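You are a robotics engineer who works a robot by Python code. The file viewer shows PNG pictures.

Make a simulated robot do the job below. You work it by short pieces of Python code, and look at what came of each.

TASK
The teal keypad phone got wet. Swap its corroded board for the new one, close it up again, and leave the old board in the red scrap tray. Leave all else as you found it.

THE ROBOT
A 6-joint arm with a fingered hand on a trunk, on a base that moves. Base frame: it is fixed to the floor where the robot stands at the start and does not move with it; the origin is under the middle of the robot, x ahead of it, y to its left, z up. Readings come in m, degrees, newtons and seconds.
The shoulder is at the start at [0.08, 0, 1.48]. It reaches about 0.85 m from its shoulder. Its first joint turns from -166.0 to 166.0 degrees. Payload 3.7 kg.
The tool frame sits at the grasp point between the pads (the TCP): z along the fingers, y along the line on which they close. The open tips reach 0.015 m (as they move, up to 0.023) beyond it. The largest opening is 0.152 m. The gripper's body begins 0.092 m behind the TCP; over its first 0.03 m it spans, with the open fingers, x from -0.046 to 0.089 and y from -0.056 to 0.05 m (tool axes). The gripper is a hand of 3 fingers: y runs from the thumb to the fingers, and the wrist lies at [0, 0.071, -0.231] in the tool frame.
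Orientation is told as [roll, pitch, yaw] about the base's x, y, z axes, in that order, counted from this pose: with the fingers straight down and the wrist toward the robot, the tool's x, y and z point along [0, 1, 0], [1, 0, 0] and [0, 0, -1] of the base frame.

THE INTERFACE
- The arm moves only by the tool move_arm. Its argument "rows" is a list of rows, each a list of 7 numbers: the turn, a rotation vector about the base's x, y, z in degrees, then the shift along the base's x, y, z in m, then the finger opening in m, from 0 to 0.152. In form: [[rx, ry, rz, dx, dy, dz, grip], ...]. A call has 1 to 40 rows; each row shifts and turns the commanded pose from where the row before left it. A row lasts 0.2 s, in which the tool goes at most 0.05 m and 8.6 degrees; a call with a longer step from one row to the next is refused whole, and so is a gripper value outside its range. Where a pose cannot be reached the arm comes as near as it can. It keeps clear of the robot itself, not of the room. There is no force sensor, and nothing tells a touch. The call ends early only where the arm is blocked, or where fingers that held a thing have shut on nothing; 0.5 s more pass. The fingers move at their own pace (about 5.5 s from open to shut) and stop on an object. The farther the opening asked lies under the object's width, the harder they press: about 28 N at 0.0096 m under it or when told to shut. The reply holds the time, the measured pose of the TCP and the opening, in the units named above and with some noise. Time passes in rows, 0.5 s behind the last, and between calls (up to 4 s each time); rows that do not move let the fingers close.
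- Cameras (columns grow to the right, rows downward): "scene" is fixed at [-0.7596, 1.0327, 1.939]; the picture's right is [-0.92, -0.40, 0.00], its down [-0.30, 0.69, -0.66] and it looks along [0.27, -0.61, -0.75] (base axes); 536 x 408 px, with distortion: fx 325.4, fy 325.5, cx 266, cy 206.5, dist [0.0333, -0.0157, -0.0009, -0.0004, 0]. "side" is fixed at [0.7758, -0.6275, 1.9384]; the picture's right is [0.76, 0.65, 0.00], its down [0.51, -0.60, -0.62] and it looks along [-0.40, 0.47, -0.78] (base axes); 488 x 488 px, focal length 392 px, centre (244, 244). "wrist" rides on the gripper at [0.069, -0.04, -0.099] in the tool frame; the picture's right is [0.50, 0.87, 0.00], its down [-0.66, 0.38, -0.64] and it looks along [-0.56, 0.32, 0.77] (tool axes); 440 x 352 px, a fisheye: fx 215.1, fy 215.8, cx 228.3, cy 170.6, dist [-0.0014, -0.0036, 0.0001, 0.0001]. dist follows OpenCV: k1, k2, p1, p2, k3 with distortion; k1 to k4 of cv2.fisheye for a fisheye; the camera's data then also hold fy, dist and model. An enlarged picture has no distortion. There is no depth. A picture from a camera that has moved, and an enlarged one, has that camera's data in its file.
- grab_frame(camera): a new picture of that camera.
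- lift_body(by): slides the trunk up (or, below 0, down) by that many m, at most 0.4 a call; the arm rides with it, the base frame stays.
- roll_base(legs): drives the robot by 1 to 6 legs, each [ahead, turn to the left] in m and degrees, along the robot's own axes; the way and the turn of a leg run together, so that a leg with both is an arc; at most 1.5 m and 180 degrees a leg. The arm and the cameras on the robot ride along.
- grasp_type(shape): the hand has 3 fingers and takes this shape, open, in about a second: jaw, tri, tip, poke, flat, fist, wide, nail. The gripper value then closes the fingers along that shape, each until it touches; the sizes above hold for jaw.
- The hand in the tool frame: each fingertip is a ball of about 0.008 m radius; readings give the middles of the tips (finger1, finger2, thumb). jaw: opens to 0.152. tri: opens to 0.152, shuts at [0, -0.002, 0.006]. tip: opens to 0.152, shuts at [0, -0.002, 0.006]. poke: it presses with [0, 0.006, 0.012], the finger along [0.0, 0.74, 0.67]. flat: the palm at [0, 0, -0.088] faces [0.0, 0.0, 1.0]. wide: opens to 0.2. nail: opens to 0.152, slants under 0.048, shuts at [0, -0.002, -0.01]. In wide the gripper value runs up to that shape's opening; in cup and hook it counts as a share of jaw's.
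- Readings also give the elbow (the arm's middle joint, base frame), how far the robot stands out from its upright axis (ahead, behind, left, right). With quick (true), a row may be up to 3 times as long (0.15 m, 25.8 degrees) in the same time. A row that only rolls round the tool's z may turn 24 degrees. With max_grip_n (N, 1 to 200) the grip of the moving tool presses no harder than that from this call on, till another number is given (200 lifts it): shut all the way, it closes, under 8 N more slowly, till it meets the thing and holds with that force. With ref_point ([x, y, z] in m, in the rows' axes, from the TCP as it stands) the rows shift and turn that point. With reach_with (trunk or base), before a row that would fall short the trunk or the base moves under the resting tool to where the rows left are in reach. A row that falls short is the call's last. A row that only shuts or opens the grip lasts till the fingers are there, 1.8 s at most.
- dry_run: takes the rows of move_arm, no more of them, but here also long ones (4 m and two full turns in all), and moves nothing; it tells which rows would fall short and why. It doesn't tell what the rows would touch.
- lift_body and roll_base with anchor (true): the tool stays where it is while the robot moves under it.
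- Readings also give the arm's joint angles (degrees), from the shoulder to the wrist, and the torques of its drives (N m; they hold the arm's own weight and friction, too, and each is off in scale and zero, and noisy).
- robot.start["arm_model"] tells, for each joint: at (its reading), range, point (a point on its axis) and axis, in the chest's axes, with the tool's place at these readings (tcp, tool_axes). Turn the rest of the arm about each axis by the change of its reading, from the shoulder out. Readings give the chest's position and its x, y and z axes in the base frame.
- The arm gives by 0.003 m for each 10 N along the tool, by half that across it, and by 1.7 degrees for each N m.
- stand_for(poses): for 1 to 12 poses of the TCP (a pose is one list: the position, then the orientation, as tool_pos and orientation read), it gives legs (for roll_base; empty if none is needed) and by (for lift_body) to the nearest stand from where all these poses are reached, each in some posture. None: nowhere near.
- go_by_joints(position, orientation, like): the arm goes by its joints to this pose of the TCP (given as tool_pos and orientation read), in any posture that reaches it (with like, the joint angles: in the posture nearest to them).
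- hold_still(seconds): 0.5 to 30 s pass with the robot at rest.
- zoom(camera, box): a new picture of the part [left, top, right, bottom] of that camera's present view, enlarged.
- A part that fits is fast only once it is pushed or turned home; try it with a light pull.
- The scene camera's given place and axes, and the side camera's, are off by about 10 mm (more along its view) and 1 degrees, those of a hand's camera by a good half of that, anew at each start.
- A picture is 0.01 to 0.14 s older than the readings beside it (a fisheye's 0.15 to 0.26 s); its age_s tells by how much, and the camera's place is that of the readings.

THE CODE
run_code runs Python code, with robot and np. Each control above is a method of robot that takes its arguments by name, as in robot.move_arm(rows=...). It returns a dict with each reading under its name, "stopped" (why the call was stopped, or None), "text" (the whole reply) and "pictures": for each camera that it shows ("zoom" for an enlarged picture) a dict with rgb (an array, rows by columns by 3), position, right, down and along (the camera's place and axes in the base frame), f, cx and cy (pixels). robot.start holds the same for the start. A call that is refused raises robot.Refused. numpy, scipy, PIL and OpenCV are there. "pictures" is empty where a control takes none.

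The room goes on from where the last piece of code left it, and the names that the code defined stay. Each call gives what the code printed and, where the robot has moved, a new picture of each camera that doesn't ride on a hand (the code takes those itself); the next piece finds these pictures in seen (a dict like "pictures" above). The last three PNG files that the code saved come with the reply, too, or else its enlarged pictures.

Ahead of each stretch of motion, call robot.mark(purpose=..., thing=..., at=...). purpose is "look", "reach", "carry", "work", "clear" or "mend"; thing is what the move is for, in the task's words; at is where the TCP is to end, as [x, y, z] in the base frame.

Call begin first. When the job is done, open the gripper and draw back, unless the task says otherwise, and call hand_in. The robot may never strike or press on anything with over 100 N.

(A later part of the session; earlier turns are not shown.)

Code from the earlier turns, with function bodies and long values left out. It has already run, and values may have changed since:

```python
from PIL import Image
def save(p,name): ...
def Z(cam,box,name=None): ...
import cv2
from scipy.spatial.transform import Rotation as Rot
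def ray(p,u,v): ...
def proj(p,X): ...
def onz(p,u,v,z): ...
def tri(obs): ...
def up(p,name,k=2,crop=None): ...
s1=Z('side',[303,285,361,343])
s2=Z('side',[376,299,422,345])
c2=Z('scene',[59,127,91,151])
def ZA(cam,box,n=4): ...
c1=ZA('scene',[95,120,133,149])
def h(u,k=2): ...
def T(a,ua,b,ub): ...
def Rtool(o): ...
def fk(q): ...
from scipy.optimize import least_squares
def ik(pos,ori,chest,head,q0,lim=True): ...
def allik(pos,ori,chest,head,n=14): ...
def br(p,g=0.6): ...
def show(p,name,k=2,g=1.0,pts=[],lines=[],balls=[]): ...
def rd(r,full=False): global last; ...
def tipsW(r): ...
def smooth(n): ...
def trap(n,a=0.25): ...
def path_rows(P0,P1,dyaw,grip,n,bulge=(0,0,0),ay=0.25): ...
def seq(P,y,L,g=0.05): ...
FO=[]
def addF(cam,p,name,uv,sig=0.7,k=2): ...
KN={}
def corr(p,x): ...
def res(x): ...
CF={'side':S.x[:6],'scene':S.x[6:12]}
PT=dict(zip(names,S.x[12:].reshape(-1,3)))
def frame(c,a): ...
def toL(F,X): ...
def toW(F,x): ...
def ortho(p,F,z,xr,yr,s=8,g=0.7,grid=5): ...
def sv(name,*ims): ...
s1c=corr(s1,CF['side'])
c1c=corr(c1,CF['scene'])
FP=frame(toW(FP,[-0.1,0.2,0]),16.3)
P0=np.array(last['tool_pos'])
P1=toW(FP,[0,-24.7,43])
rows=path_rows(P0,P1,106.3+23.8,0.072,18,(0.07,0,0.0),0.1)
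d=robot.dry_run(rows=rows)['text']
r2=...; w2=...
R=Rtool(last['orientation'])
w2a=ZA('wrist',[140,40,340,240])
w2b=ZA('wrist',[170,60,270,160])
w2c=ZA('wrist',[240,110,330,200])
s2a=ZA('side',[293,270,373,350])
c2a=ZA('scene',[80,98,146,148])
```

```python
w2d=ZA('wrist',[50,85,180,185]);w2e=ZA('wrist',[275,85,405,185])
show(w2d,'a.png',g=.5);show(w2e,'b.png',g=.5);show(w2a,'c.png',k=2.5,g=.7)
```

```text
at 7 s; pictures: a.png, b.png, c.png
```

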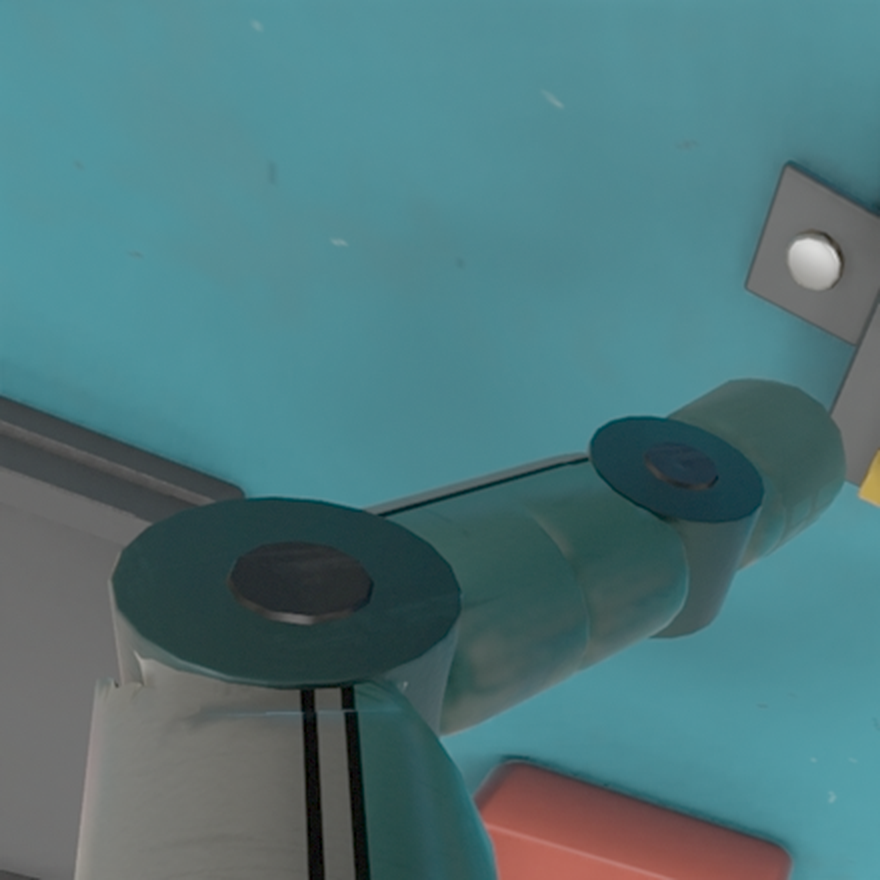

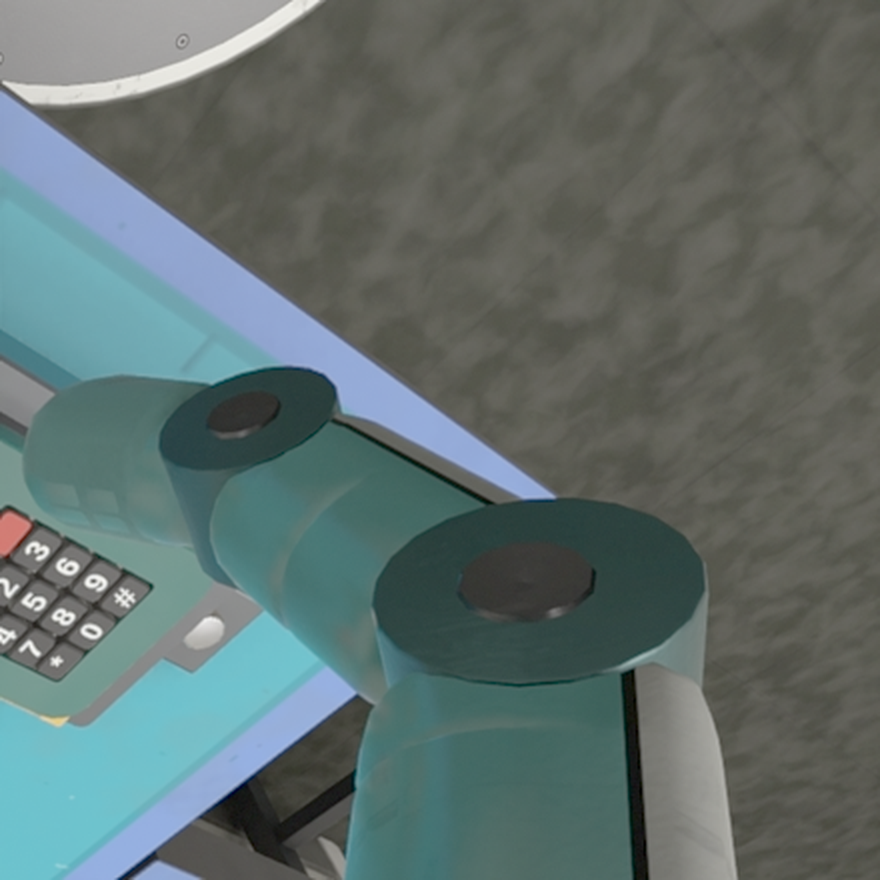

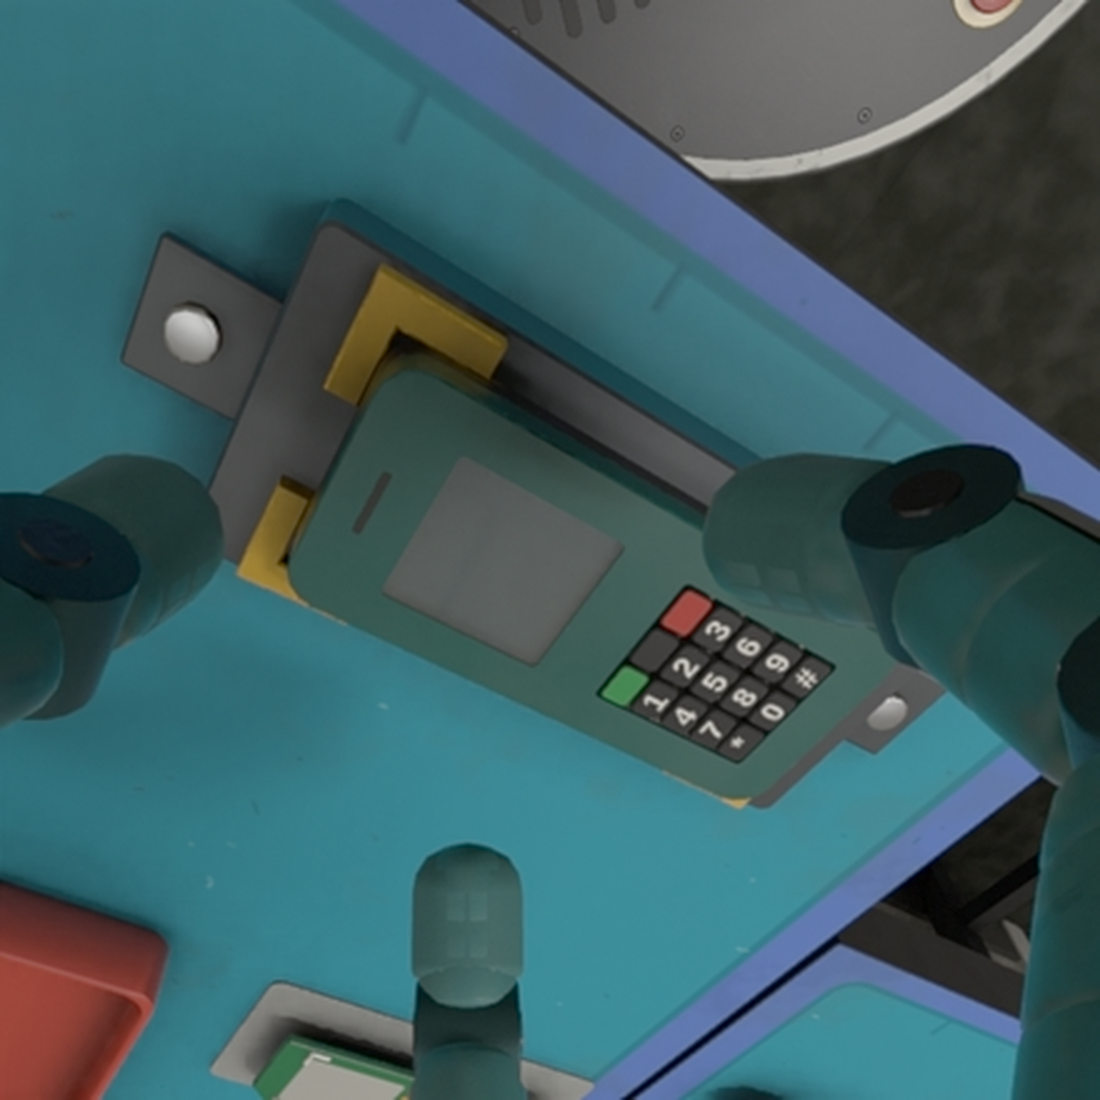

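```python
for n,a in dict({'k#':(836,665),'k*':(739,763)},kG=(596,693),kR=(689,584),w1=(626,547),w2=(536,667),w3=(382,593),w4=(461,456),sp=(372,503),y4=(382,266),y2=(740,808),scr=(889,714),scr2=(190,335),y3=(236,576)).items():
    addF('w2',w2a,n,a,0.7,2.5)
addF('side',s1,'scr2',(332,849));addF('side',s1,'y3',(543,763))
for n,L in {'tabA':[('w2',w2a,(163,232),2.5),('side',s1,(250,876),2)],'tabB':[('w2',w2a,(120,358),2.5),('side',s1,(376,923),2)],'padc':[('w2',w2a,(306,1055),2.5),('side',s2,(310,632),2),('scene',c2,(702,230),2)]}.items():
    for c,p,a,k in L: addF(c,p,n,a,1.0,k)
PIN=[('w2',w2e,(243,413),0,1,-1),('side',s2a,(299,313),0,1,-1),('w2',w2e,(527,580),0,0,-1),('side',s2a,(297,220),0,0,-1),('w2',w2d,(682,465),2,1,1),('w2',w2d,(301,579),2,0,1),('scene',c2a,(577,147),2,0,1),
('side',s2a,(733,476),1,1,1),('scene',c2a,(321,405),1,1,-1),('side',s2a,(790,406),1,0,1),('scene',c2a,(261,320),1,0,-1)]
names=sorted({o[4] for o in FO if o[4] not in KN})
CF['w2']=np.zeros(6)
X0=np.array([tri([(corr(o[1],CF[o[0]]),o[2],o[3]) for o in FO if o[4]==n])[0] for n in names])
PH=np.radians([30,150,270]);tp=np.array(r2['fingertips'])
rr=np.mean(np.hypot(tp[:,0],tp[:,1]));dev=tp-np.array([[rr*np.cos(a),rr*np.sin(a),tp[:,2].mean()] for a in PH])
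def res(x,v=False):
    C={'side':x[:6],'scene':x[6:12],'w2':x[12:18]};T=x[18:24];J=x[24:30].reshape(2,3);D=x[30:48].reshape(3,2,3)
    Pt=dict(zip(names,x[48:].reshape(-1,3)));Pt.update(KN)
    o=[x[:12]/np.tile([.007,.007,.012,.012,.012,.012],2),x[12:18]/[.004,.004,.006,.008,.008,.008],T/[.0015,.0015,.0015,.002,.002,.002],D.ravel()/.0002]
    for cam,p,u,vv,n,s in FO:
        e=(proj(corr(p,C[cam]),Pt[n])-[u,vv])/(s*(2 if n in KN else 1));o.append(e)
        if v and np.abs(e).max()>1.5: print(cam,n,e)
    Rt=Rot.from_rotvec(T[3:]).as_matrix()@Rtool(r2['orientation']);Pw=np.array(r2['tool_pos'])+T[:3]
    for cam,p,uv,f,j,sd in PIN:
        a=PH[f];X=J[j,0]*np.array([np.cos(a),np.sin(a),0])+[0,0,J[j,1]]+sd*J[j,2]*np.array([-np.sin(a),np.cos(a),0])+dev[f]*(0.45,0.8)[j]+D[f,j]
        e=(proj(corr(p,C[cam]),Pw+Rt@X)-[h(uv[0]),h(uv[1])])/.7;o.append(e)
        if v: print(cam,f,j,e,D[f,j]*1000)
    z=np.array([Pt[n][2] for n in ['k#','k*','kG','kR','w1','w2','w3','w4','sp']]);o.append((z-z.mean())/.0002)
    z=np.array([Pt[n][2] for n in ['y1','y2','y3','y4']]);o.append((z-z.mean())/.0001)
    o.append([(Pt['scr'][2]-Pt['scr2'][2])/.0001])
    if v: return Pw,Rt
    return np.concatenate(o)
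S=least_squares(res,np.r_[CF['side'],CF['scene'],np.zeros(12),[.075,-.04,.011,.058,-.01,.01],np.zeros(18),X0.ravel()],x_scale=0.001)
Pw,Rt=res(S.x,True)
CF={'side':S.x[:6],'scene':S.x[6:12],'w2':S.x[12:18]};PT=dict(zip(names,S.x[48:].reshape(-1,3)))
print(S.cost,CF,S.x[18:30])
for n in names: print(n,PT[n],toL(FP,PT[n]).round(1))
wc=corr(w2,CF['w2']);CT=Rt.T@(wc['position']-Pw);CR=Rt.T@np.array([wc['right'],wc['down'],wc['along']]).T
print('cam in tool',CT,CR.T,'tcp',toL(FP,Pw))
```

```text
scene w1 [-1.7028  0.3043]
side y4 [ 0.1908 -1.6344]
side scr [1.5783 0.3095]
w2 y4 [-1.542   1.0324]
w2 padc [2.8633 0.5113]
w2 0 1 [-2.9517  3.3985] [1.4844 0.2183 0.102 ]
side 0 1 [-0.4952  0.2141] [1.4844 0.2183 0.102 ]
w2 0 0 [ 2.4921 -0.0139] [-0.8395 -0.3579  0.4379]
side 0 0 [0.3109 3.7413] [-0.8395 -0.3579  0.4379]
w2 2 1 [-4.2625 -5.2976] [-0.9325  1.9306 -0.2746]
w2 2 0 [3.1196 1.0772] [ 0.225  -1.6006 -0.5511]
scene 2 0 [ 1.3458 -1.6776] [ 0.225  -1.6006 -0.5511]
side 1 1 [-2.1309 -1.9309] [-0.5472  0.1243  0.1726]
scene 1 1 [ 2.7304 -2.7755] [-0.5472  0.1243  0.1726]
side 1 0 [ 3.9304 -0.6026] [ 0.614  -0.3257  0.1131]
scene 1 0 [-2.0519  1.3203] [ 0.614  -0.3257  0.1131]
257.0997454112863 {'side': array([-0.0017, -0.0014,  0.0028, -0.0067, -0.0046,  0.0044]), 'scene': array([-0.0142,  0.004 ,  0.0102, -0.008 ,  0.0103,  0.0126]), 'w2': array([ 0.0001,  0.0013,  0.0021,  0.0098, -0.0137,  0.0062])} [-0.     -0.0007 -0.      0.0008 -0.0006  0.0039  0.064  -0.051   0.0128
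  0.0544 -0.0187  0.0124]
d# [0.7479 0.1402 0.8333] [190.9  97.2 -18.4]
d* [0.7674 0.1457 0.8332] [211.2  96.9 -18.5]
dG [0.7759 0.1164 0.8333] [211.1  66.4 -18.4]
dR [0.7563 0.1109 0.8333] [190.7  66.7 -18.4]
k# [0.5693 0.0285 0.8532] [-11.9  40.1   1.5]
k* [0.5956 0.036  0.8534] [15.4 39.9  1.7]
kG [0.6054 0.0028 0.8534] [15.5  5.3  1.7]
kR [ 0.5788 -0.0045  0.8534] [-12.    5.7   1.7]
padc [0.7624 0.0606 0.8349] [182.4  16.7 -16.8]
scr [0.5718 0.0695 0.8278] [  2.1  78.8 -23.9]
scr2 [ 0.6162 -0.0875  0.8278] [  0.6 -84.4 -23.9]
sp [ 0.6065 -0.0521  0.8534] [  1.2 -47.7   1.7]
tabA [ 0.6074 -0.0997  0.8241] [-11.3 -93.7 -27.6]
tabB [ 0.6296 -0.0935  0.8252] [ 11.8 -93.9 -26.5]
w1 [ 0.5819 -0.0176  0.8534] [-12.7  -7.7   1.7]
w2 [ 0.6091 -0.0096  0.8533] [15.6 -7.7  1.6]
w3 [ 0.6179 -0.0396  0.8532] [ 15.6 -39.    1.5]
w4 [ 0.5906 -0.0476  0.8534] [-12.8 -39.    1.7]
y1 [0.5496 0.0392 0.8441] [-27.8  55.9  -7.6]
y2 [0.6062 0.0556 0.8441] [31.1 55.8 -7.6]
y3 [ 0.6382 -0.0573  0.8441] [ 30.2 -61.6  -7.6]
y4 [ 0.5818 -0.0733  0.8441] [-28.4 -61.2  -7.6]
cam in tool [ 0.0679 -0.037  -0.1006] [[ 0.4855  0.8742  0.0071]
 [-0.6724  0.3786 -0.636 ]
 [-0.5587  0.304   0.7716]] tcp [  2.7942 -27.5167  41.8987]
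at 7 s; pictures: none, as the robot has not moved
```

```python
TIP=[('scene',c2a,(384,430),1,2,1.2),('scene',c2a,(608,444),0,2,1.5),('side',s2a,(653,488),1,2,1.5),('side',s2a,(351,370),0,2,1.5),('side',s2a,(420,659),2,2,1.5),('w2',w2a,(468,895),1,2.5,1.5),('w2',w2a,(773,540),0,2.5,3),('w2',w2a,(152,535),2,2.5,3)]
def res(x,v=False):
    C={'side':x[:6],'scene':x[6:12],'w2':x[12:18]};T=x[18:24];J=x[24:30].reshape(2,3);D=x[30:48].reshape(3,2,3)
    Pt=dict(zip(names,x[48:].reshape(-1,3)));Pt.update(KN)
    o=[x[:12]/np.tile([.007,.007,.012,.012,.012,.012],2),x[12:18]/[.004,.004,.006,.008,.008,.008],T/[.0015,.0015,.0015,.002,.002,.002],(D/[.003,.0003,.003]).ravel()]
    for cam,p,u,vv,n,s in FO:
        e=(proj(corr(p,C[cam]),Pt[n])-[u,vv])/(s*(2 if n in KN else 1));o.append(e)
        if v and np.abs(e).max()>1.5: print(cam,n,e)
    Rt=Rot.from_rotvec(T[3:]).as_matrix()@Rtool(r2['orientation']);Pw=np.array(r2['tool_pos'])+T[:3]
    for cam,p,uv,f,j,sd in PIN:
        a=PH[f];t=np.array([-np.sin(a),np.cos(a),0])
        X=(J[j,0]+D[f,j,0])*np.array([np.cos(a),np.sin(a),0])+[0,0,J[j,1]+D[f,j,2]]+(sd*J[j,2]+D[f,j,1]+(dev[f]@t)*(0.45,0.8)[j])*t
        e=(proj(corr(p,C[cam]),Pw+Rt@X)-[h(uv[0]),h(uv[1])])/.7;o.append(e)
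        if v: print(cam,f,j,e,D[f,j]*1000)
    for cam,p,uv,f,k,s in TIP:
        e=(proj(corr(p,C[cam]),Pw+Rt@tp[f])-[h(uv[0],k),h(uv[1],k)])/s;o.append(e)
        if v: print('tip',cam,f,e)
    z=np.array([Pt[n][2] for n in ['k#','k*','kG','kR','w1','w2','w3','w4','sp']]);o.append((z-z.mean())/.0002)
    z=np.array([Pt[n][2] for n in ['y1','y2','y3','y4']]);o.append((z-z.mean())/.0001)
    o.append([(Pt['scr'][2]-Pt['scr2'][2])/.0001])
    if v: return Pw,Rt
    return np.concatenate(o)
S=least_squares(res,S.x,x_scale=0.001)
Pw,Rt=res(S.x,True)
CF={'side':S.x[:6],'scene':S.x[6:12],'w2':S.x[12:18]};PT=dict(zip(names,S.x[48:].reshape(-1,3)))
print(S.cost,CF,S.x[18:30])
Y=[PT[f'y{i}'] for i in (1,2,3,4)];d=Y[0]+Y[1]-Y[2]-Y[3]
FP=frame([*np.mean(Y,0)[:2],np.mean([PT[n][2] for n in ['k#','k*','kG','kR','w1','w2','w3','w4']])],np.degrees(np.arctan2(d[1],d[0]))-90);print(FP[0],np.degrees(np.arctan2(d[1],d[0])))
for n in names: print(n,toL(FP,PT[n]).round(1))
wc=corr(w2,CF['w2']);CT=Rt.T@(wc['position']-Pw);CR=Rt.T@np.array([wc['right'],wc['down'],wc['along']]).T
print('cam in tool',CT,CR.T,'tcp',toL(FP,Pw))
```

```text
scene y4 [ 1.5806 -0.7031]
w2 y4 [-0.6168  1.5264]
w2 padc [ 1.8477 -1.0203]
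w2 0 1 [0.2823 0.2508] [ 2.832  -0.0286  1.3364]
side 0 1 [-0.1396  0.8782] [ 2.832  -0.0286  1.3364]
w2 0 0 [ 0.3339 -0.1745] [ 0.1674 -0.0242  0.1691]
side 0 0 [1.273  1.0031] [ 0.1674 -0.0242  0.1691]
w2 2 1 [-0.0356 -0.0871] [-4.7254 -0.037  -1.8372]
w2 2 0 [ 0.0333 -0.0402] [ 1.2517 -0.0022 -0.5377]
scene 2 0 [-0.1245 -0.1633] [ 1.2517 -0.0022 -0.5377]
side 1 1 [ 0.1928 -0.1021] [1.8934 0.0126 0.5008]
scene 1 1 [ 0.3378 -0.0365] [1.8934 0.0126 0.5008]
side 1 0 [0.2093 0.0426] [-1.4191 -0.0293  0.3686]
scene 1 0 [ 0.18   -0.0624] [-1.4191 -0.0293  0.3686]
tip scene 1 [ 1.058  -0.3351]
tip scene 0 [-0.8549 -0.2871]
tip side 1 [-1.0131 -0.5473]
tip side 0 [0.9926 0.953 ]
tip side 2 [ 1.3207 -0.6309]
tip w2 1 [ 0.231  -1.2568]
tip w2 0 [-0.0255  0.4083]
tip w2 2 [0.0736 0.5985]
31.260984377377046 {'side': array([ 0.0016,  0.006 ,  0.0026, -0.    , -0.0089, -0.0014]), 'scene': array([-0.0064,  0.0067,  0.0092, -0.0056,  0.0084,  0.0076]), 'w2': array([ 0.0008,  0.0002,  0.001 ,  0.0043,  0.0005, -0.0004])} [-0.0017 -0.001   0.0006  0.0003 -0.0003 -0.0002  0.0655 -0.0471  0.009
  0.056  -0.0133  0.0086]
[ 0.5913 -0.0071  0.8532] 106.36113921964363
d# [189.  101.3 -20.2]
d* [209.2 101.2 -20.2]
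dG [209.3  70.6 -20.2]
dR [188.9  70.8 -20.1]
k# [-13.5  43.1  -0.1]
k* [13.9 43.1  0.1]
kG [14.3  8.2  0. ]
kR [-13.3   8.4   0. ]
padc [180.9  20.7 -18.4]
scr [  0.1  82.1 -25.3]
scr2 [ -0.1 -81.9 -25.3]
sp [  0.3 -45.2   0. ]
tabA [-11.9 -91.3 -28.7]
tabB [ 11.1 -91.3 -27.8]
w1 [-13.9  -5.1   0. ]
w2 [14.4 -4.8 -0. ]
w3 [ 14.7 -36.3  -0.1]
w4 [-13.8 -36.6   0. ]
y1 [-29.5  58.8  -9.1]
y2 [29.5 59.1 -9.1]
y3 [ 29.3 -58.9  -9.1]
y4 [-29.3 -59.   -9.1]
cam in tool [ 0.0678 -0.0376 -0.1001] [[ 0.5014  0.8652  0.0003]
 [-0.6642  0.3851 -0.6408]
 [-0.5546  0.3211  0.7677]] tcp [  1.7418 -27.1361  41.01  ]
at 7 s; pictures: none, as the robot has not moved
```

```python
def mv(dL,grip,n,dyaw=0,F=None,extra=0,rot=None,**kw):
    F=F or FP
    d=F[1]@np.array(dL,float)/1000;s=np.diff(trap(n)) if n>2 else np.ones(n)/n
    rv=np.array([0,0,dyaw],float) if rot is None else F[1]@np.array(rot,float)
    rows=[[*map(float,rv*k),*map(float,d*k),grip] for k in s]+[[0,0,0,0,0,0,grip]]*extra
    return rd(robot.move_arm(rows=rows,**kw))
robot.mark(purpose='reach',thing="phone's teal front cover",at=toW(FP,[0.2,-24.7,2.8]).tolist())
w3=mv([-1.5,2.4,-38.2],0.064,7)
print(toL(FP,last['tool_pos']))
def campose(p,Pw,Rt):
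    q=dict(p);q['position']=Pw+Rt@CT;q['right'],q['down'],q['along']=(Rt@CR).T;return q
# edge model fitter
def poly(P,z,closed=True):
    P=[np.array([*p,z],float) for p in P]; return [(a,b) for a,b in zip(P,P[1:]+P[:1])][:None if closed else -1]
def rect(x0,x1,y0,y1,z,m=0):
    A=lambda *a:np.array(a,float)
    return [(A(x0+m,y0,z),A(x1-m,y0,z)),(A(x1,y0+m,z),A(x1,y1-m,z)),(A(x1-m,y1,z),A(x0+m,y1,z)),(A(x0,y1-m,z),A(x0,y0+m,z))]
JIG=[]
for sx in (1,-1):
    for sy in (1,-1):
        JIG+=poly([(sx*x,sy*y) for x,y in [(29.4,58.95),(29.4,37.2),(23.4,37.2),(23.4,52.95),(9.3,52.95),(9.3,58.95)]],-9.1)
JIG+=poly([(-11.5,-72),(-11.5,-91.3),(11.5,-91.3),(11.5,-72)],-28,False)+poly([(-11.5,72),(-11.5,91.3),(11.5,91.3),(11.5,72)],-28,False)+rect(-30.4,30.4,-69,69,-15,3)
COV=rect(-14.2,14.2,-36.5,-5,0,1)+rect(-13.8,13.8,8.3,43.1,0,1)+rect(-23,23,-52.5,52.5,-0.5,8)
def Wl(F,E): return [[toW(F,a),toW(F,b)] for a,b in E]
w3a=ZA('wrist',[110,40,370,260])
Pw3=Pw+FP[1]@np.array([-1.5,2.4,-38.2])/1000
show(campose(w3a,Pw3,Rt),'a.png',k=2.5,g=.6,lines=Wl(FP,JIG+COV),balls=[Pw3+Rt@np.array(t) for t in last['fingertips']])
c3=ZA('scene',[88,110,140,150]);show(corr(c3,CF['scene']),'b.png',g=.6,lines=Wl(FP,JIG),balls=[Pw3+Rt@np.array(t) for t in last['fingertips']])
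```

```text
t 8.3 pos [0.6008, -0.0303, 0.8561] [0.1, -0.1, 106.3] grip 0.062 tips [[0.0352, 0.0201, 0.0067], [-0.0348, 0.0196, 0.0067], [-0.0005, -0.0405, 0.006]] 
 q [-59.5, -9.9, 0.0, 96.6, -37.9, -99.7, -73.0] tq [0.14, 2.52, 0.36, 3.71, -0.45, -0.13, -0.01] chest [0.317, -0.0661, 1.4801]
[  2.5308 -24.9518   2.8882]
at 8 s; pictures: scene, side, a.png, b.png
```

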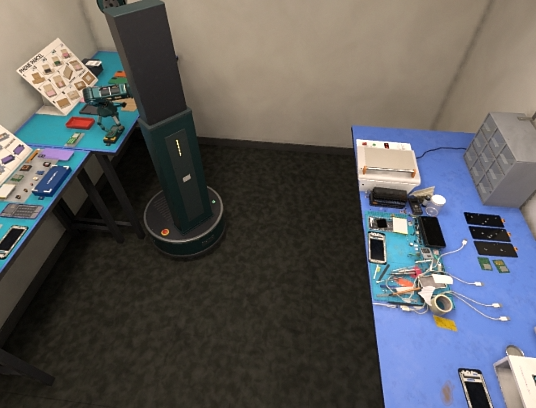

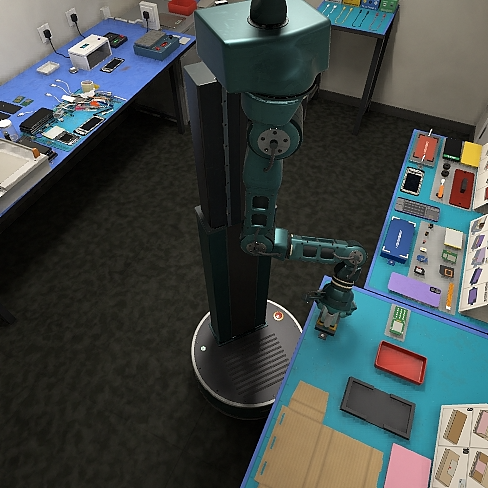

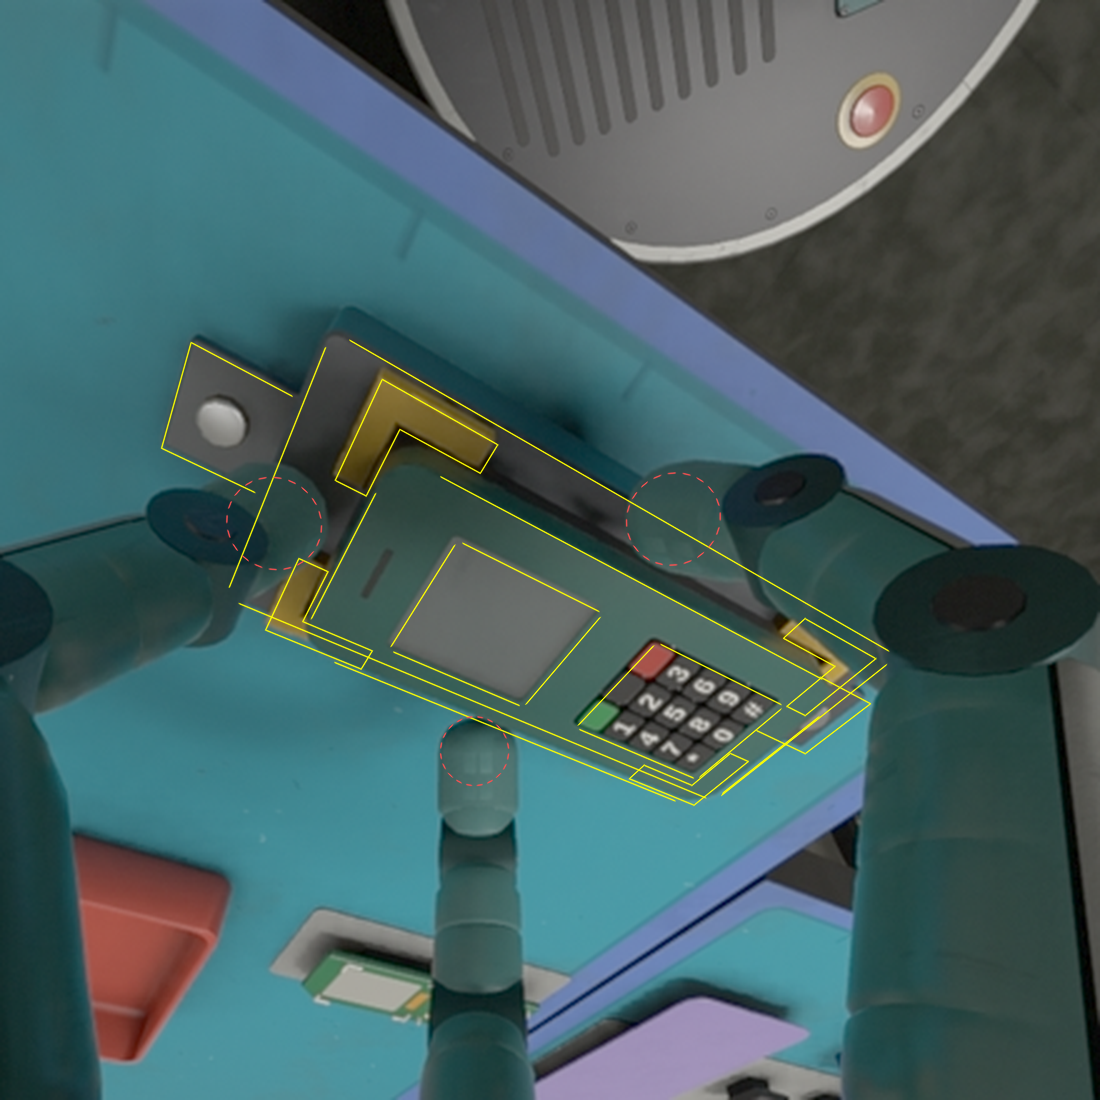

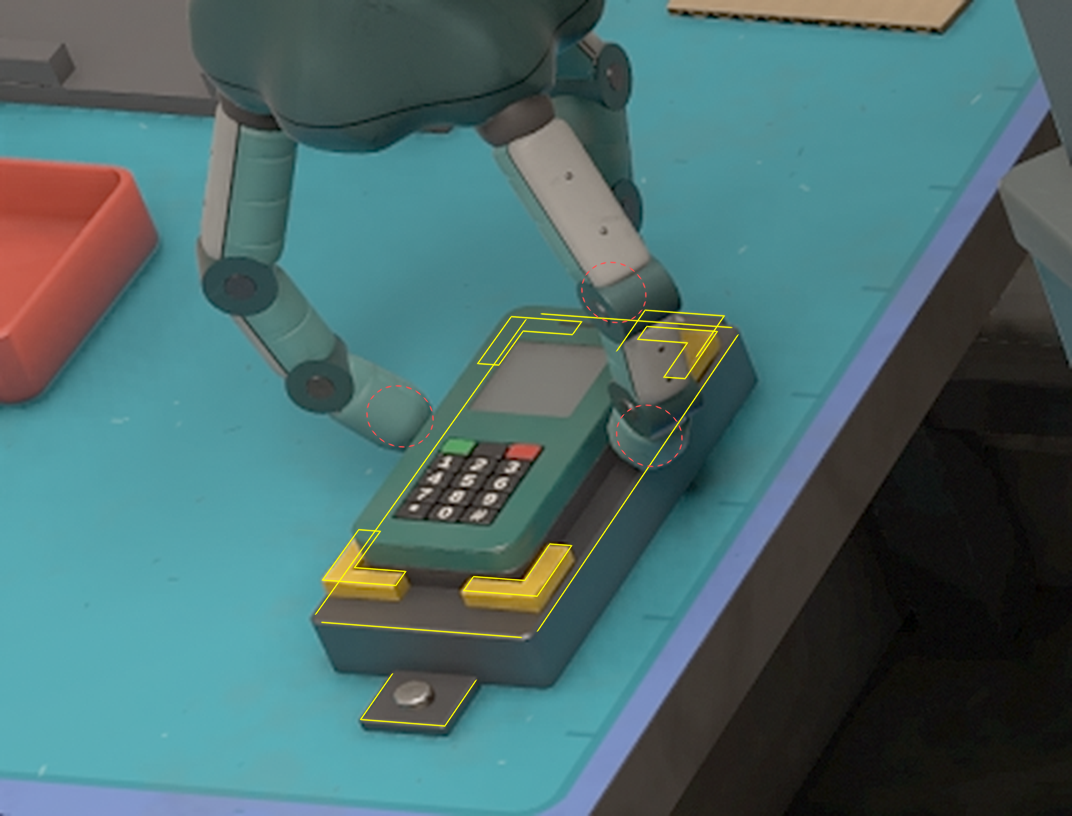

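```python
from scipy.ndimage import map_coordinates, gaussian_filter1d
def projN(p,W):
    c=(np.atleast_2d(W)-p['position'])@np.array([p['right'],p['down'],p['along']]).T
    return np.c_[p['cx']+p['f']*c[:,0]/c[:,2],p['cy']+p['f']*c[:,1]/c[:,2]]
def samples(E,step=1.5):
    P=[];D=[]
    for a,b in E:
        L=np.linalg.norm(b-a);n=max(1,int(L/step))
        for t in (np.arange(n)+.5)/n: P.append(a+(b-a)*t);D.append((b-a)/L)
    return np.array(P),np.array(D)
def find_edges(p,uv,nrm,rng_px,thr=4):
    im=br(p,.6)['rgb'];ts=np.arange(-rng_px-2,rng_px+2.01,.25);tan=np.c_[-nrm[:,1],nrm[:,0]]
    prof=0
    for o in (-1.2,0,1.2):
        Q=uv[:,None]+nrm[:,None]*ts[None,:,None]+o*tan[:,None]
        prof=prof+np.stack([map_coordinates(im[...,c],[Q[...,1],Q[...,0]],order=1,mode='nearest') for c in range(3)],-1)/3
    g=np.linalg.norm(gaussian_filter1d(prof,2,axis=1,order=1),axis=2)*4
    gw=g*np.exp(-.5*(ts/(rng_px*1.0))**2);k=gw[:,8:-8].argmax(1)+8
    for _ in range(4):
        ar=np.arange(len(k));k=np.clip(k+np.argmax(np.c_[g[ar,k-1],g[ar,k],g[ar,k+1]],1)-1,1,len(ts)-2)
    H,Wd=im.shape[:2]
    ok=(g[np.arange(len(k)),k]>thr)&(np.abs(ts[k])<rng_px)&(uv[:,0]>3)&(uv[:,1]>3)&(uv[:,0]<Wd-4)&(uv[:,1]<H-4)
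    return ts[k],ok
def fit_edges(terms,x0,sig,rngs=(5,3,2),thr=4,v=True):
    # terms: list of (picture, fn(x)->(uv, uv2)); uv2 a little along the edge
    x=np.array(x0,float);x0=x.copy()
    for rg in rngs:
        M=[]
        for p,fn in terms:
            uv,u2=fn(x);t=u2-uv;t/=np.linalg.norm(t,axis=1)[:,None];n=np.c_[-t[:,1],t[:,0]]
            d,ok=find_edges(p,uv,n,rg,thr);M.append((fn,uv+n*d[:,None],n,ok))
        f=lambda x:np.concatenate([((fn(x)[0]-q)*n).sum(1)[ok]/1.5 for fn,q,n,ok in M])
        def g(x):
            e=f(x);return np.r_[np.sign(e)*.4*np.sqrt(np.log1p((e/.4)**2)),(x-x0)/sig]
        S=least_squares(g,x,x_scale=np.array(sig,float),diff_step=None);x=S.x
    e=f(x)*1.5
    sd=np.sqrt(np.diag(np.linalg.inv(S.jac.T@S.jac)))
    if v: print('  n',[int(m[3].sum()) for m in M],'med px',round(float(np.median(np.abs(e))),2),'sd',sd.round(2))
    return x
def LW(F,P): return F[0]+P@F[1].T/1000
def toolW(x,R0): return toW(FP,x[:3]),Rot.from_rotvec(FP[1]@np.radians(x[3:6])).as_matrix()@R0
def fit_tool(pics,EF,P0,R0,sig=(1,1,1,.1,.1,.1),rngs=(5,3,2)):
    Ws=[];W2=[]
    for E,F in EF:
        P,D=samples(E);Ws.append(LW(F,P));W2.append(LW(F,P+.3*D))
    Ws=np.vstack(Ws);W2=np.vstack(W2)
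    def mk(p):
        def fn(x):
            q=campose(p,*toolW(x,R0));return projN(q,Ws),projN(q,W2)
        return fn
    x=fit_edges([(p,mk(p)) for p in pics],np.r_[toL(FP,P0),0,0,0],np.array(sig),rngs)
    print('  tool',x.round(2),'d',(x[:3]-toL(FP,P0)).round(2));return toolW(x,R0)
def tool_from_cam(w):
    q=corr(w,CF['w2']);R=np.array([q['right'],q['down'],q['along']]).T@CR.T;return q['position']-R@CT,R
def ori(R): return Rot.from_matrix(R@Rtool([0,0,0]).T).as_euler('xyz',degrees=True)
for w in (w2,w3): P_,R_=tool_from_cam(w);print(toL(FP,P_),ori(R_))
T2=fit_tool([w2a,w2b,w2c],[(JIG+COV,FP)],*tool_from_cam(w2))
w3b=ZA('wrist',[130,90,240,200]);w3c=ZA('wrist',[220,150,320,250])
T3=fit_tool([w3a,w3b,w3c],[(JIG+COV,FP)],*tool_from_cam(w3))
show(campose(w3b,*T3),'a.png',g=.5,lines=Wl(FP,JIG+COV));show(campose(w3c,*T3),'b.png',g=.5,lines=Wl(FP,JIG+COV))
```

```text
[  1.7418 -27.1361  41.01  ] [  0.0814  -0.112  106.2901]
[  1.9028 -25.27     2.9338] [  0.1449  -0.1106 106.1522]
  n [587, 291, 209] med px 0.52 sd [0.07 0.06 0.11 0.06 0.08 0.04]
  tool [  1.85 -26.9   40.08  -0.06  -0.08   0.06] d [ 0.11  0.24 -0.93]
  n [599, 186, 172] med px 0.47 sd [0.06 0.03 0.1  0.06 0.08 0.04]
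  tool [  0.38 -24.11   3.93  -0.07   0.01   0.04] d [-1.52  1.16  0.99]
at 8 s; pictures: a.png, b.png
```

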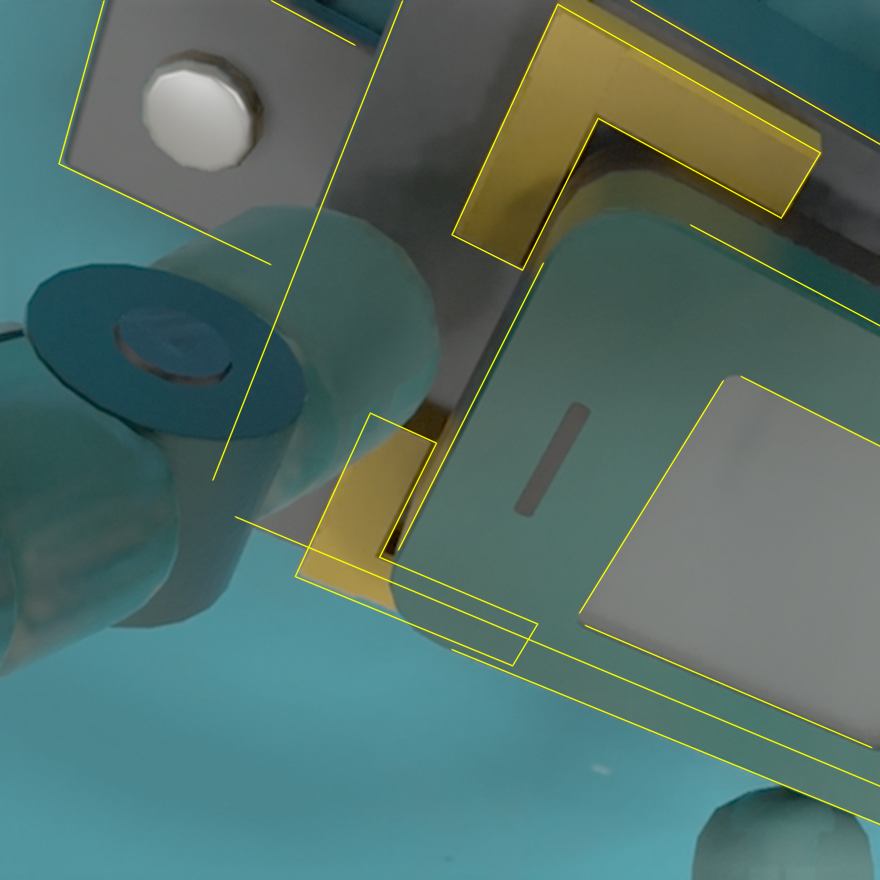

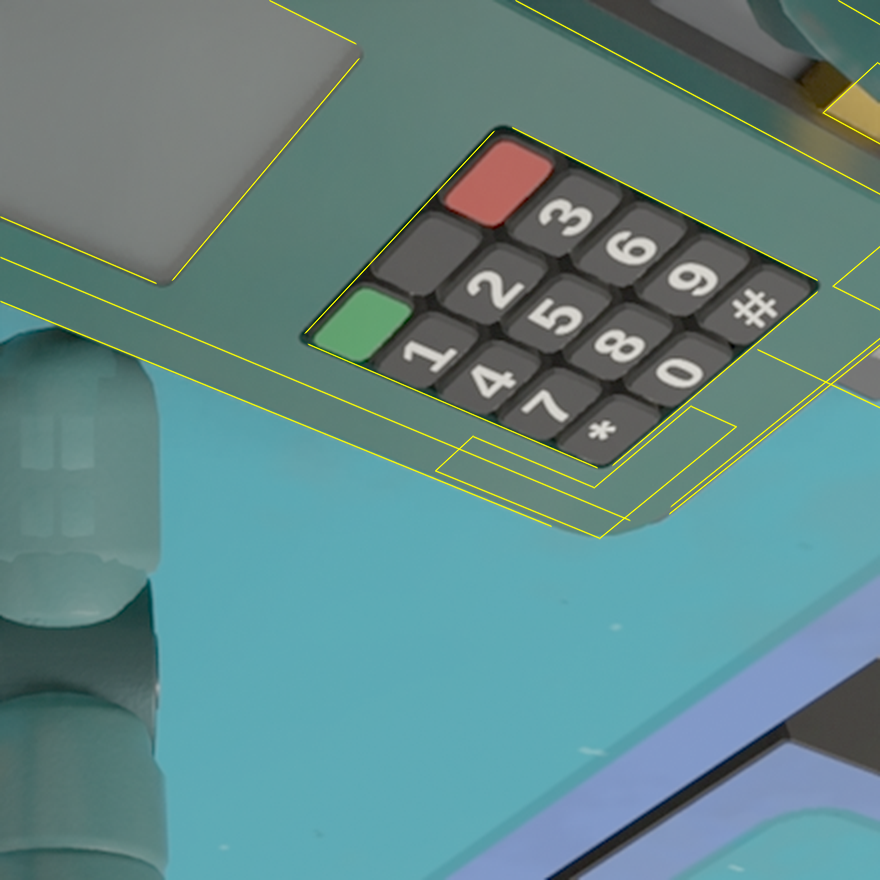

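```python
CH=np.array([0.3165,-0.066,1.48]);RC=Rot.from_euler('z',-23.85,degrees=True).as_matrix()
def fkL(r):
    p,R,_=fk(r['joint angles']);return toL(FP,CH+RC@p).round(2),ori(RC@R).round(2)
print(fkL(r2),fkL(last))
robot.mark(purpose='reach',thing="phone's teal front cover",at=toW(FP,[0.2,-24.7,2.8]).tolist())
w4=rd(robot.move_arm(rows=[[0,0,0,0,0,0,0.044]],max_grip_n=20),True)
def ballsT(T): return [T[0]+T[1]@np.array(t) for t in last['fingertips']]
w4a=ZA('wrist',[110,40,370,260]);w4b=ZA('wrist',[130,90,240,200]);w4c=ZA('wrist',[220,150,320,250])
T4=fit_tool([w4a,w4b,w4c],[(JIG+COV,FP)],*T3)
show(campose(w4a,*T4),'a.png',k=2.5,g=.5,balls=ballsT(T4))
c4=ZA('scene',[88,110,140,150]);show(corr(c4,CF['scene']),'b.png',g=.6,balls=ballsT(T4))
print([toL(FP,b).round(1) for b in ballsT(T4)])
```

```text
(array([  3.07, -26.38,  41.89]), array([  0.1 ,  -0.03, 106.39])) (array([  2.45, -23.42,   3.99]), array([  0.1 ,  -0.07, 106.4 ]))
clock: 9.3
tool_pos: [0.5998, -0.0305, 0.8548]
orientation: [0.2, 0.0, 106.2]
grip_width: 0.0507
shape: jaw
fingertips: [[0.0274, 0.0156, 0.0059], [-0.0286, 0.017, 0.0066], [-0.0002, -0.032, 0.0048]]
joint angles: [-59.4, -9.9, 0.0, 96.5, -38.0, -99.6, -73.0]
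joint torques: [0.11, 3.54, 0.4, 3.9, 0.15, -0.08, -0.19]
elbow: [0.3683, -0.1163, 1.1381]
joints allow a turn about the tool's z of: [30.0, -80.0]
trunk travel left (down, up): [-0.84, 0.0]
robot x, y, heading: [0.316, -0.0658, -23.9]
stands out: [0.301, 0.268, 0.304, 0.304]
chest position: [0.3166, -0.0674, 1.4798]
chest axes: [[0.9139, -0.4059, -0.0008], [0.4059, 0.9139, 0.0004], [0.0005, -0.0006, 1.0]]
  n [571, 187, 181] med px 0.51 sd [0.05 0.03 0.07 0.05 0.08 0.04]
  tool [  0.3  -24.76   2.82  -0.12   0.02  -0.01] d [-0.08 -0.66 -1.11]
[array([-27.1,  -9.1,  -3. ]), array([28.9, -7.9, -3.9]), array([  0.4, -56.8,  -1.9])]
at 9 s; pictures: scene, side, a.png, b.png
```

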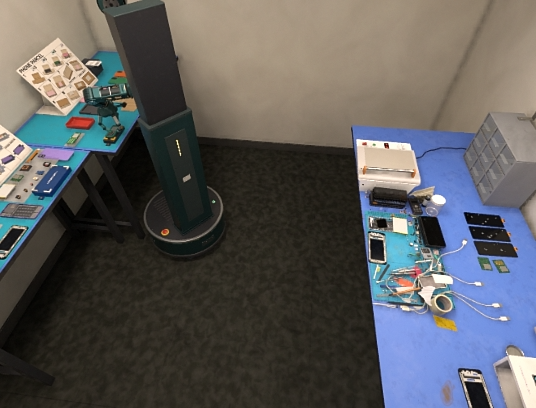

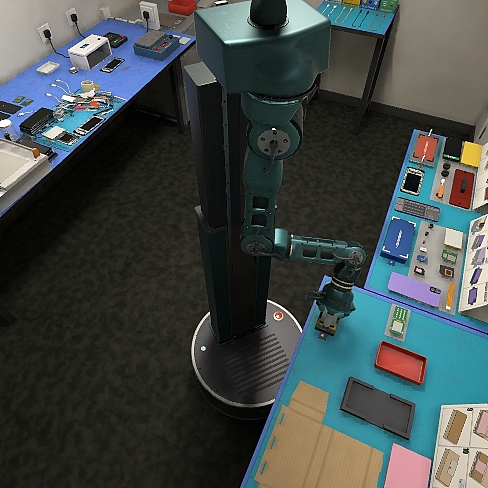

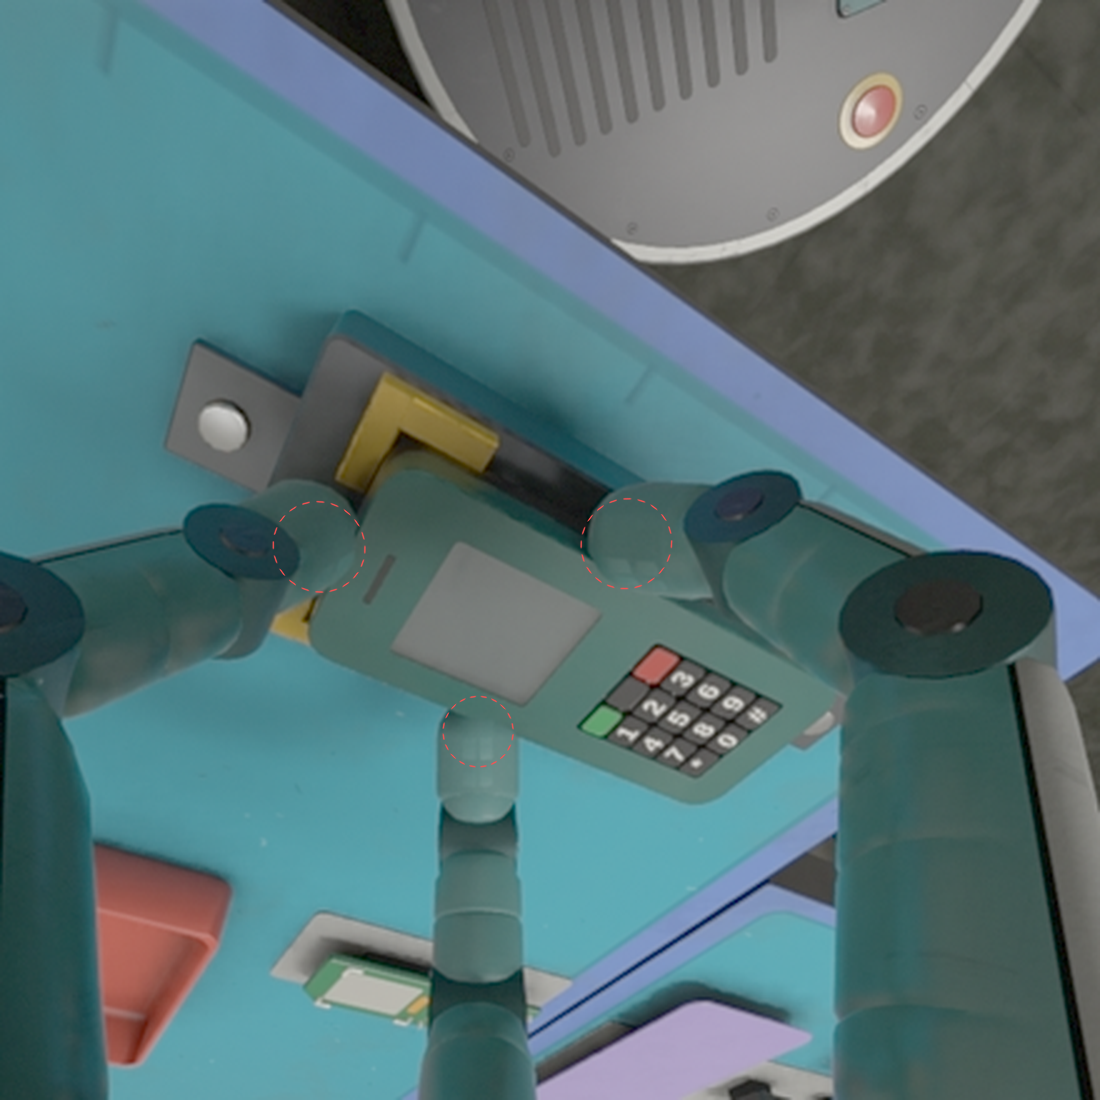

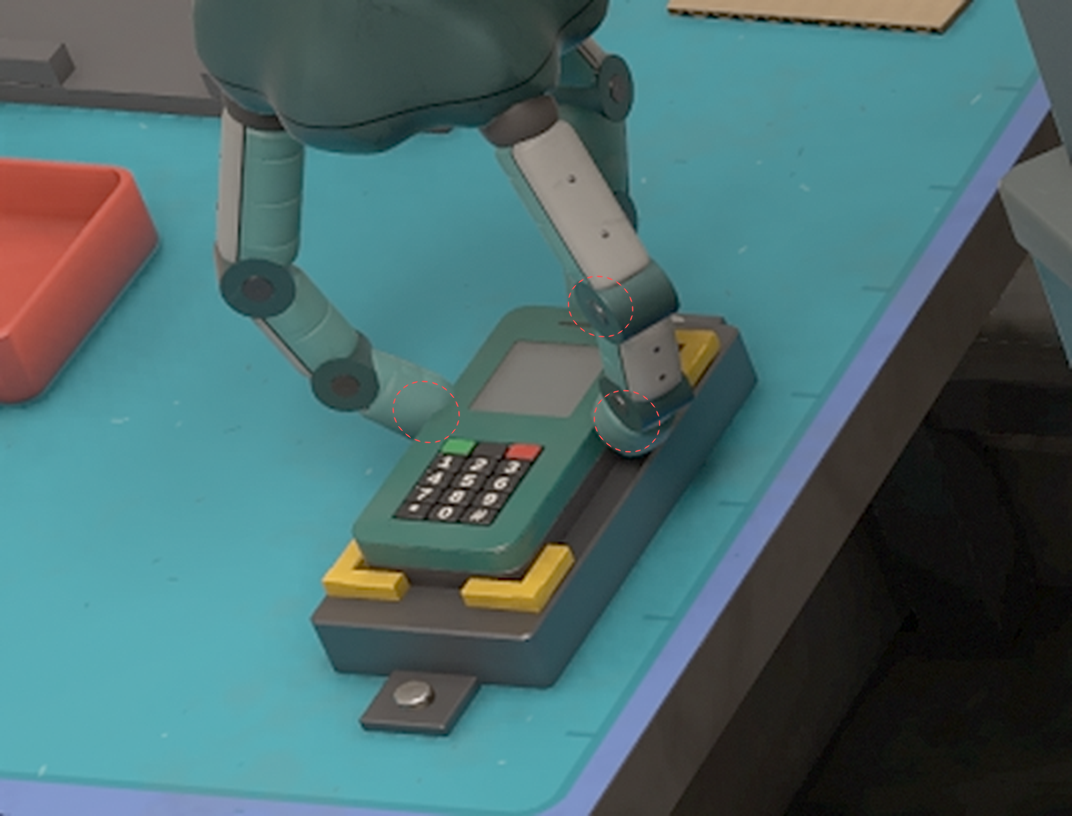

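```python
robot.mark(purpose='work',thing="phone's teal front cover",at=toW(FP,[0.2,-24.7,20.8]).tolist())
w5=mv([0,0,18],0.044,7)
print(fkL(last))
w5a=ZA('wrist',[110,40,370,260]);show(w5a,'a.png',k=2.5,g=.5)
c5=ZA('scene',[88,110,140,150]);show(c5,'b.png',g=.6)
```

```text
t 11.2 pos [0.5997, -0.029, 0.8751] [0.2, -0.1, 106.3] grip 0.0477 tips [[0.0285, 0.0162, 0.006], [-0.0286, 0.017, 0.0066], [0.0003, -0.0265, 0.005]] 
 q [-59.6, -10.3, 0.0, 101.0, -38.4, -102.9, -75.4] tq [0.32, 2.92, 0.31, 3.62, -0.46, -0.05, -0.11] chest [0.3171, -0.0669, 1.4786]
(array([  2.88, -22.96,  22.4 ]), array([  0.06,  -0.05, 106.38]))
at 11 s; pictures: scene, side, a.png, b.png
```

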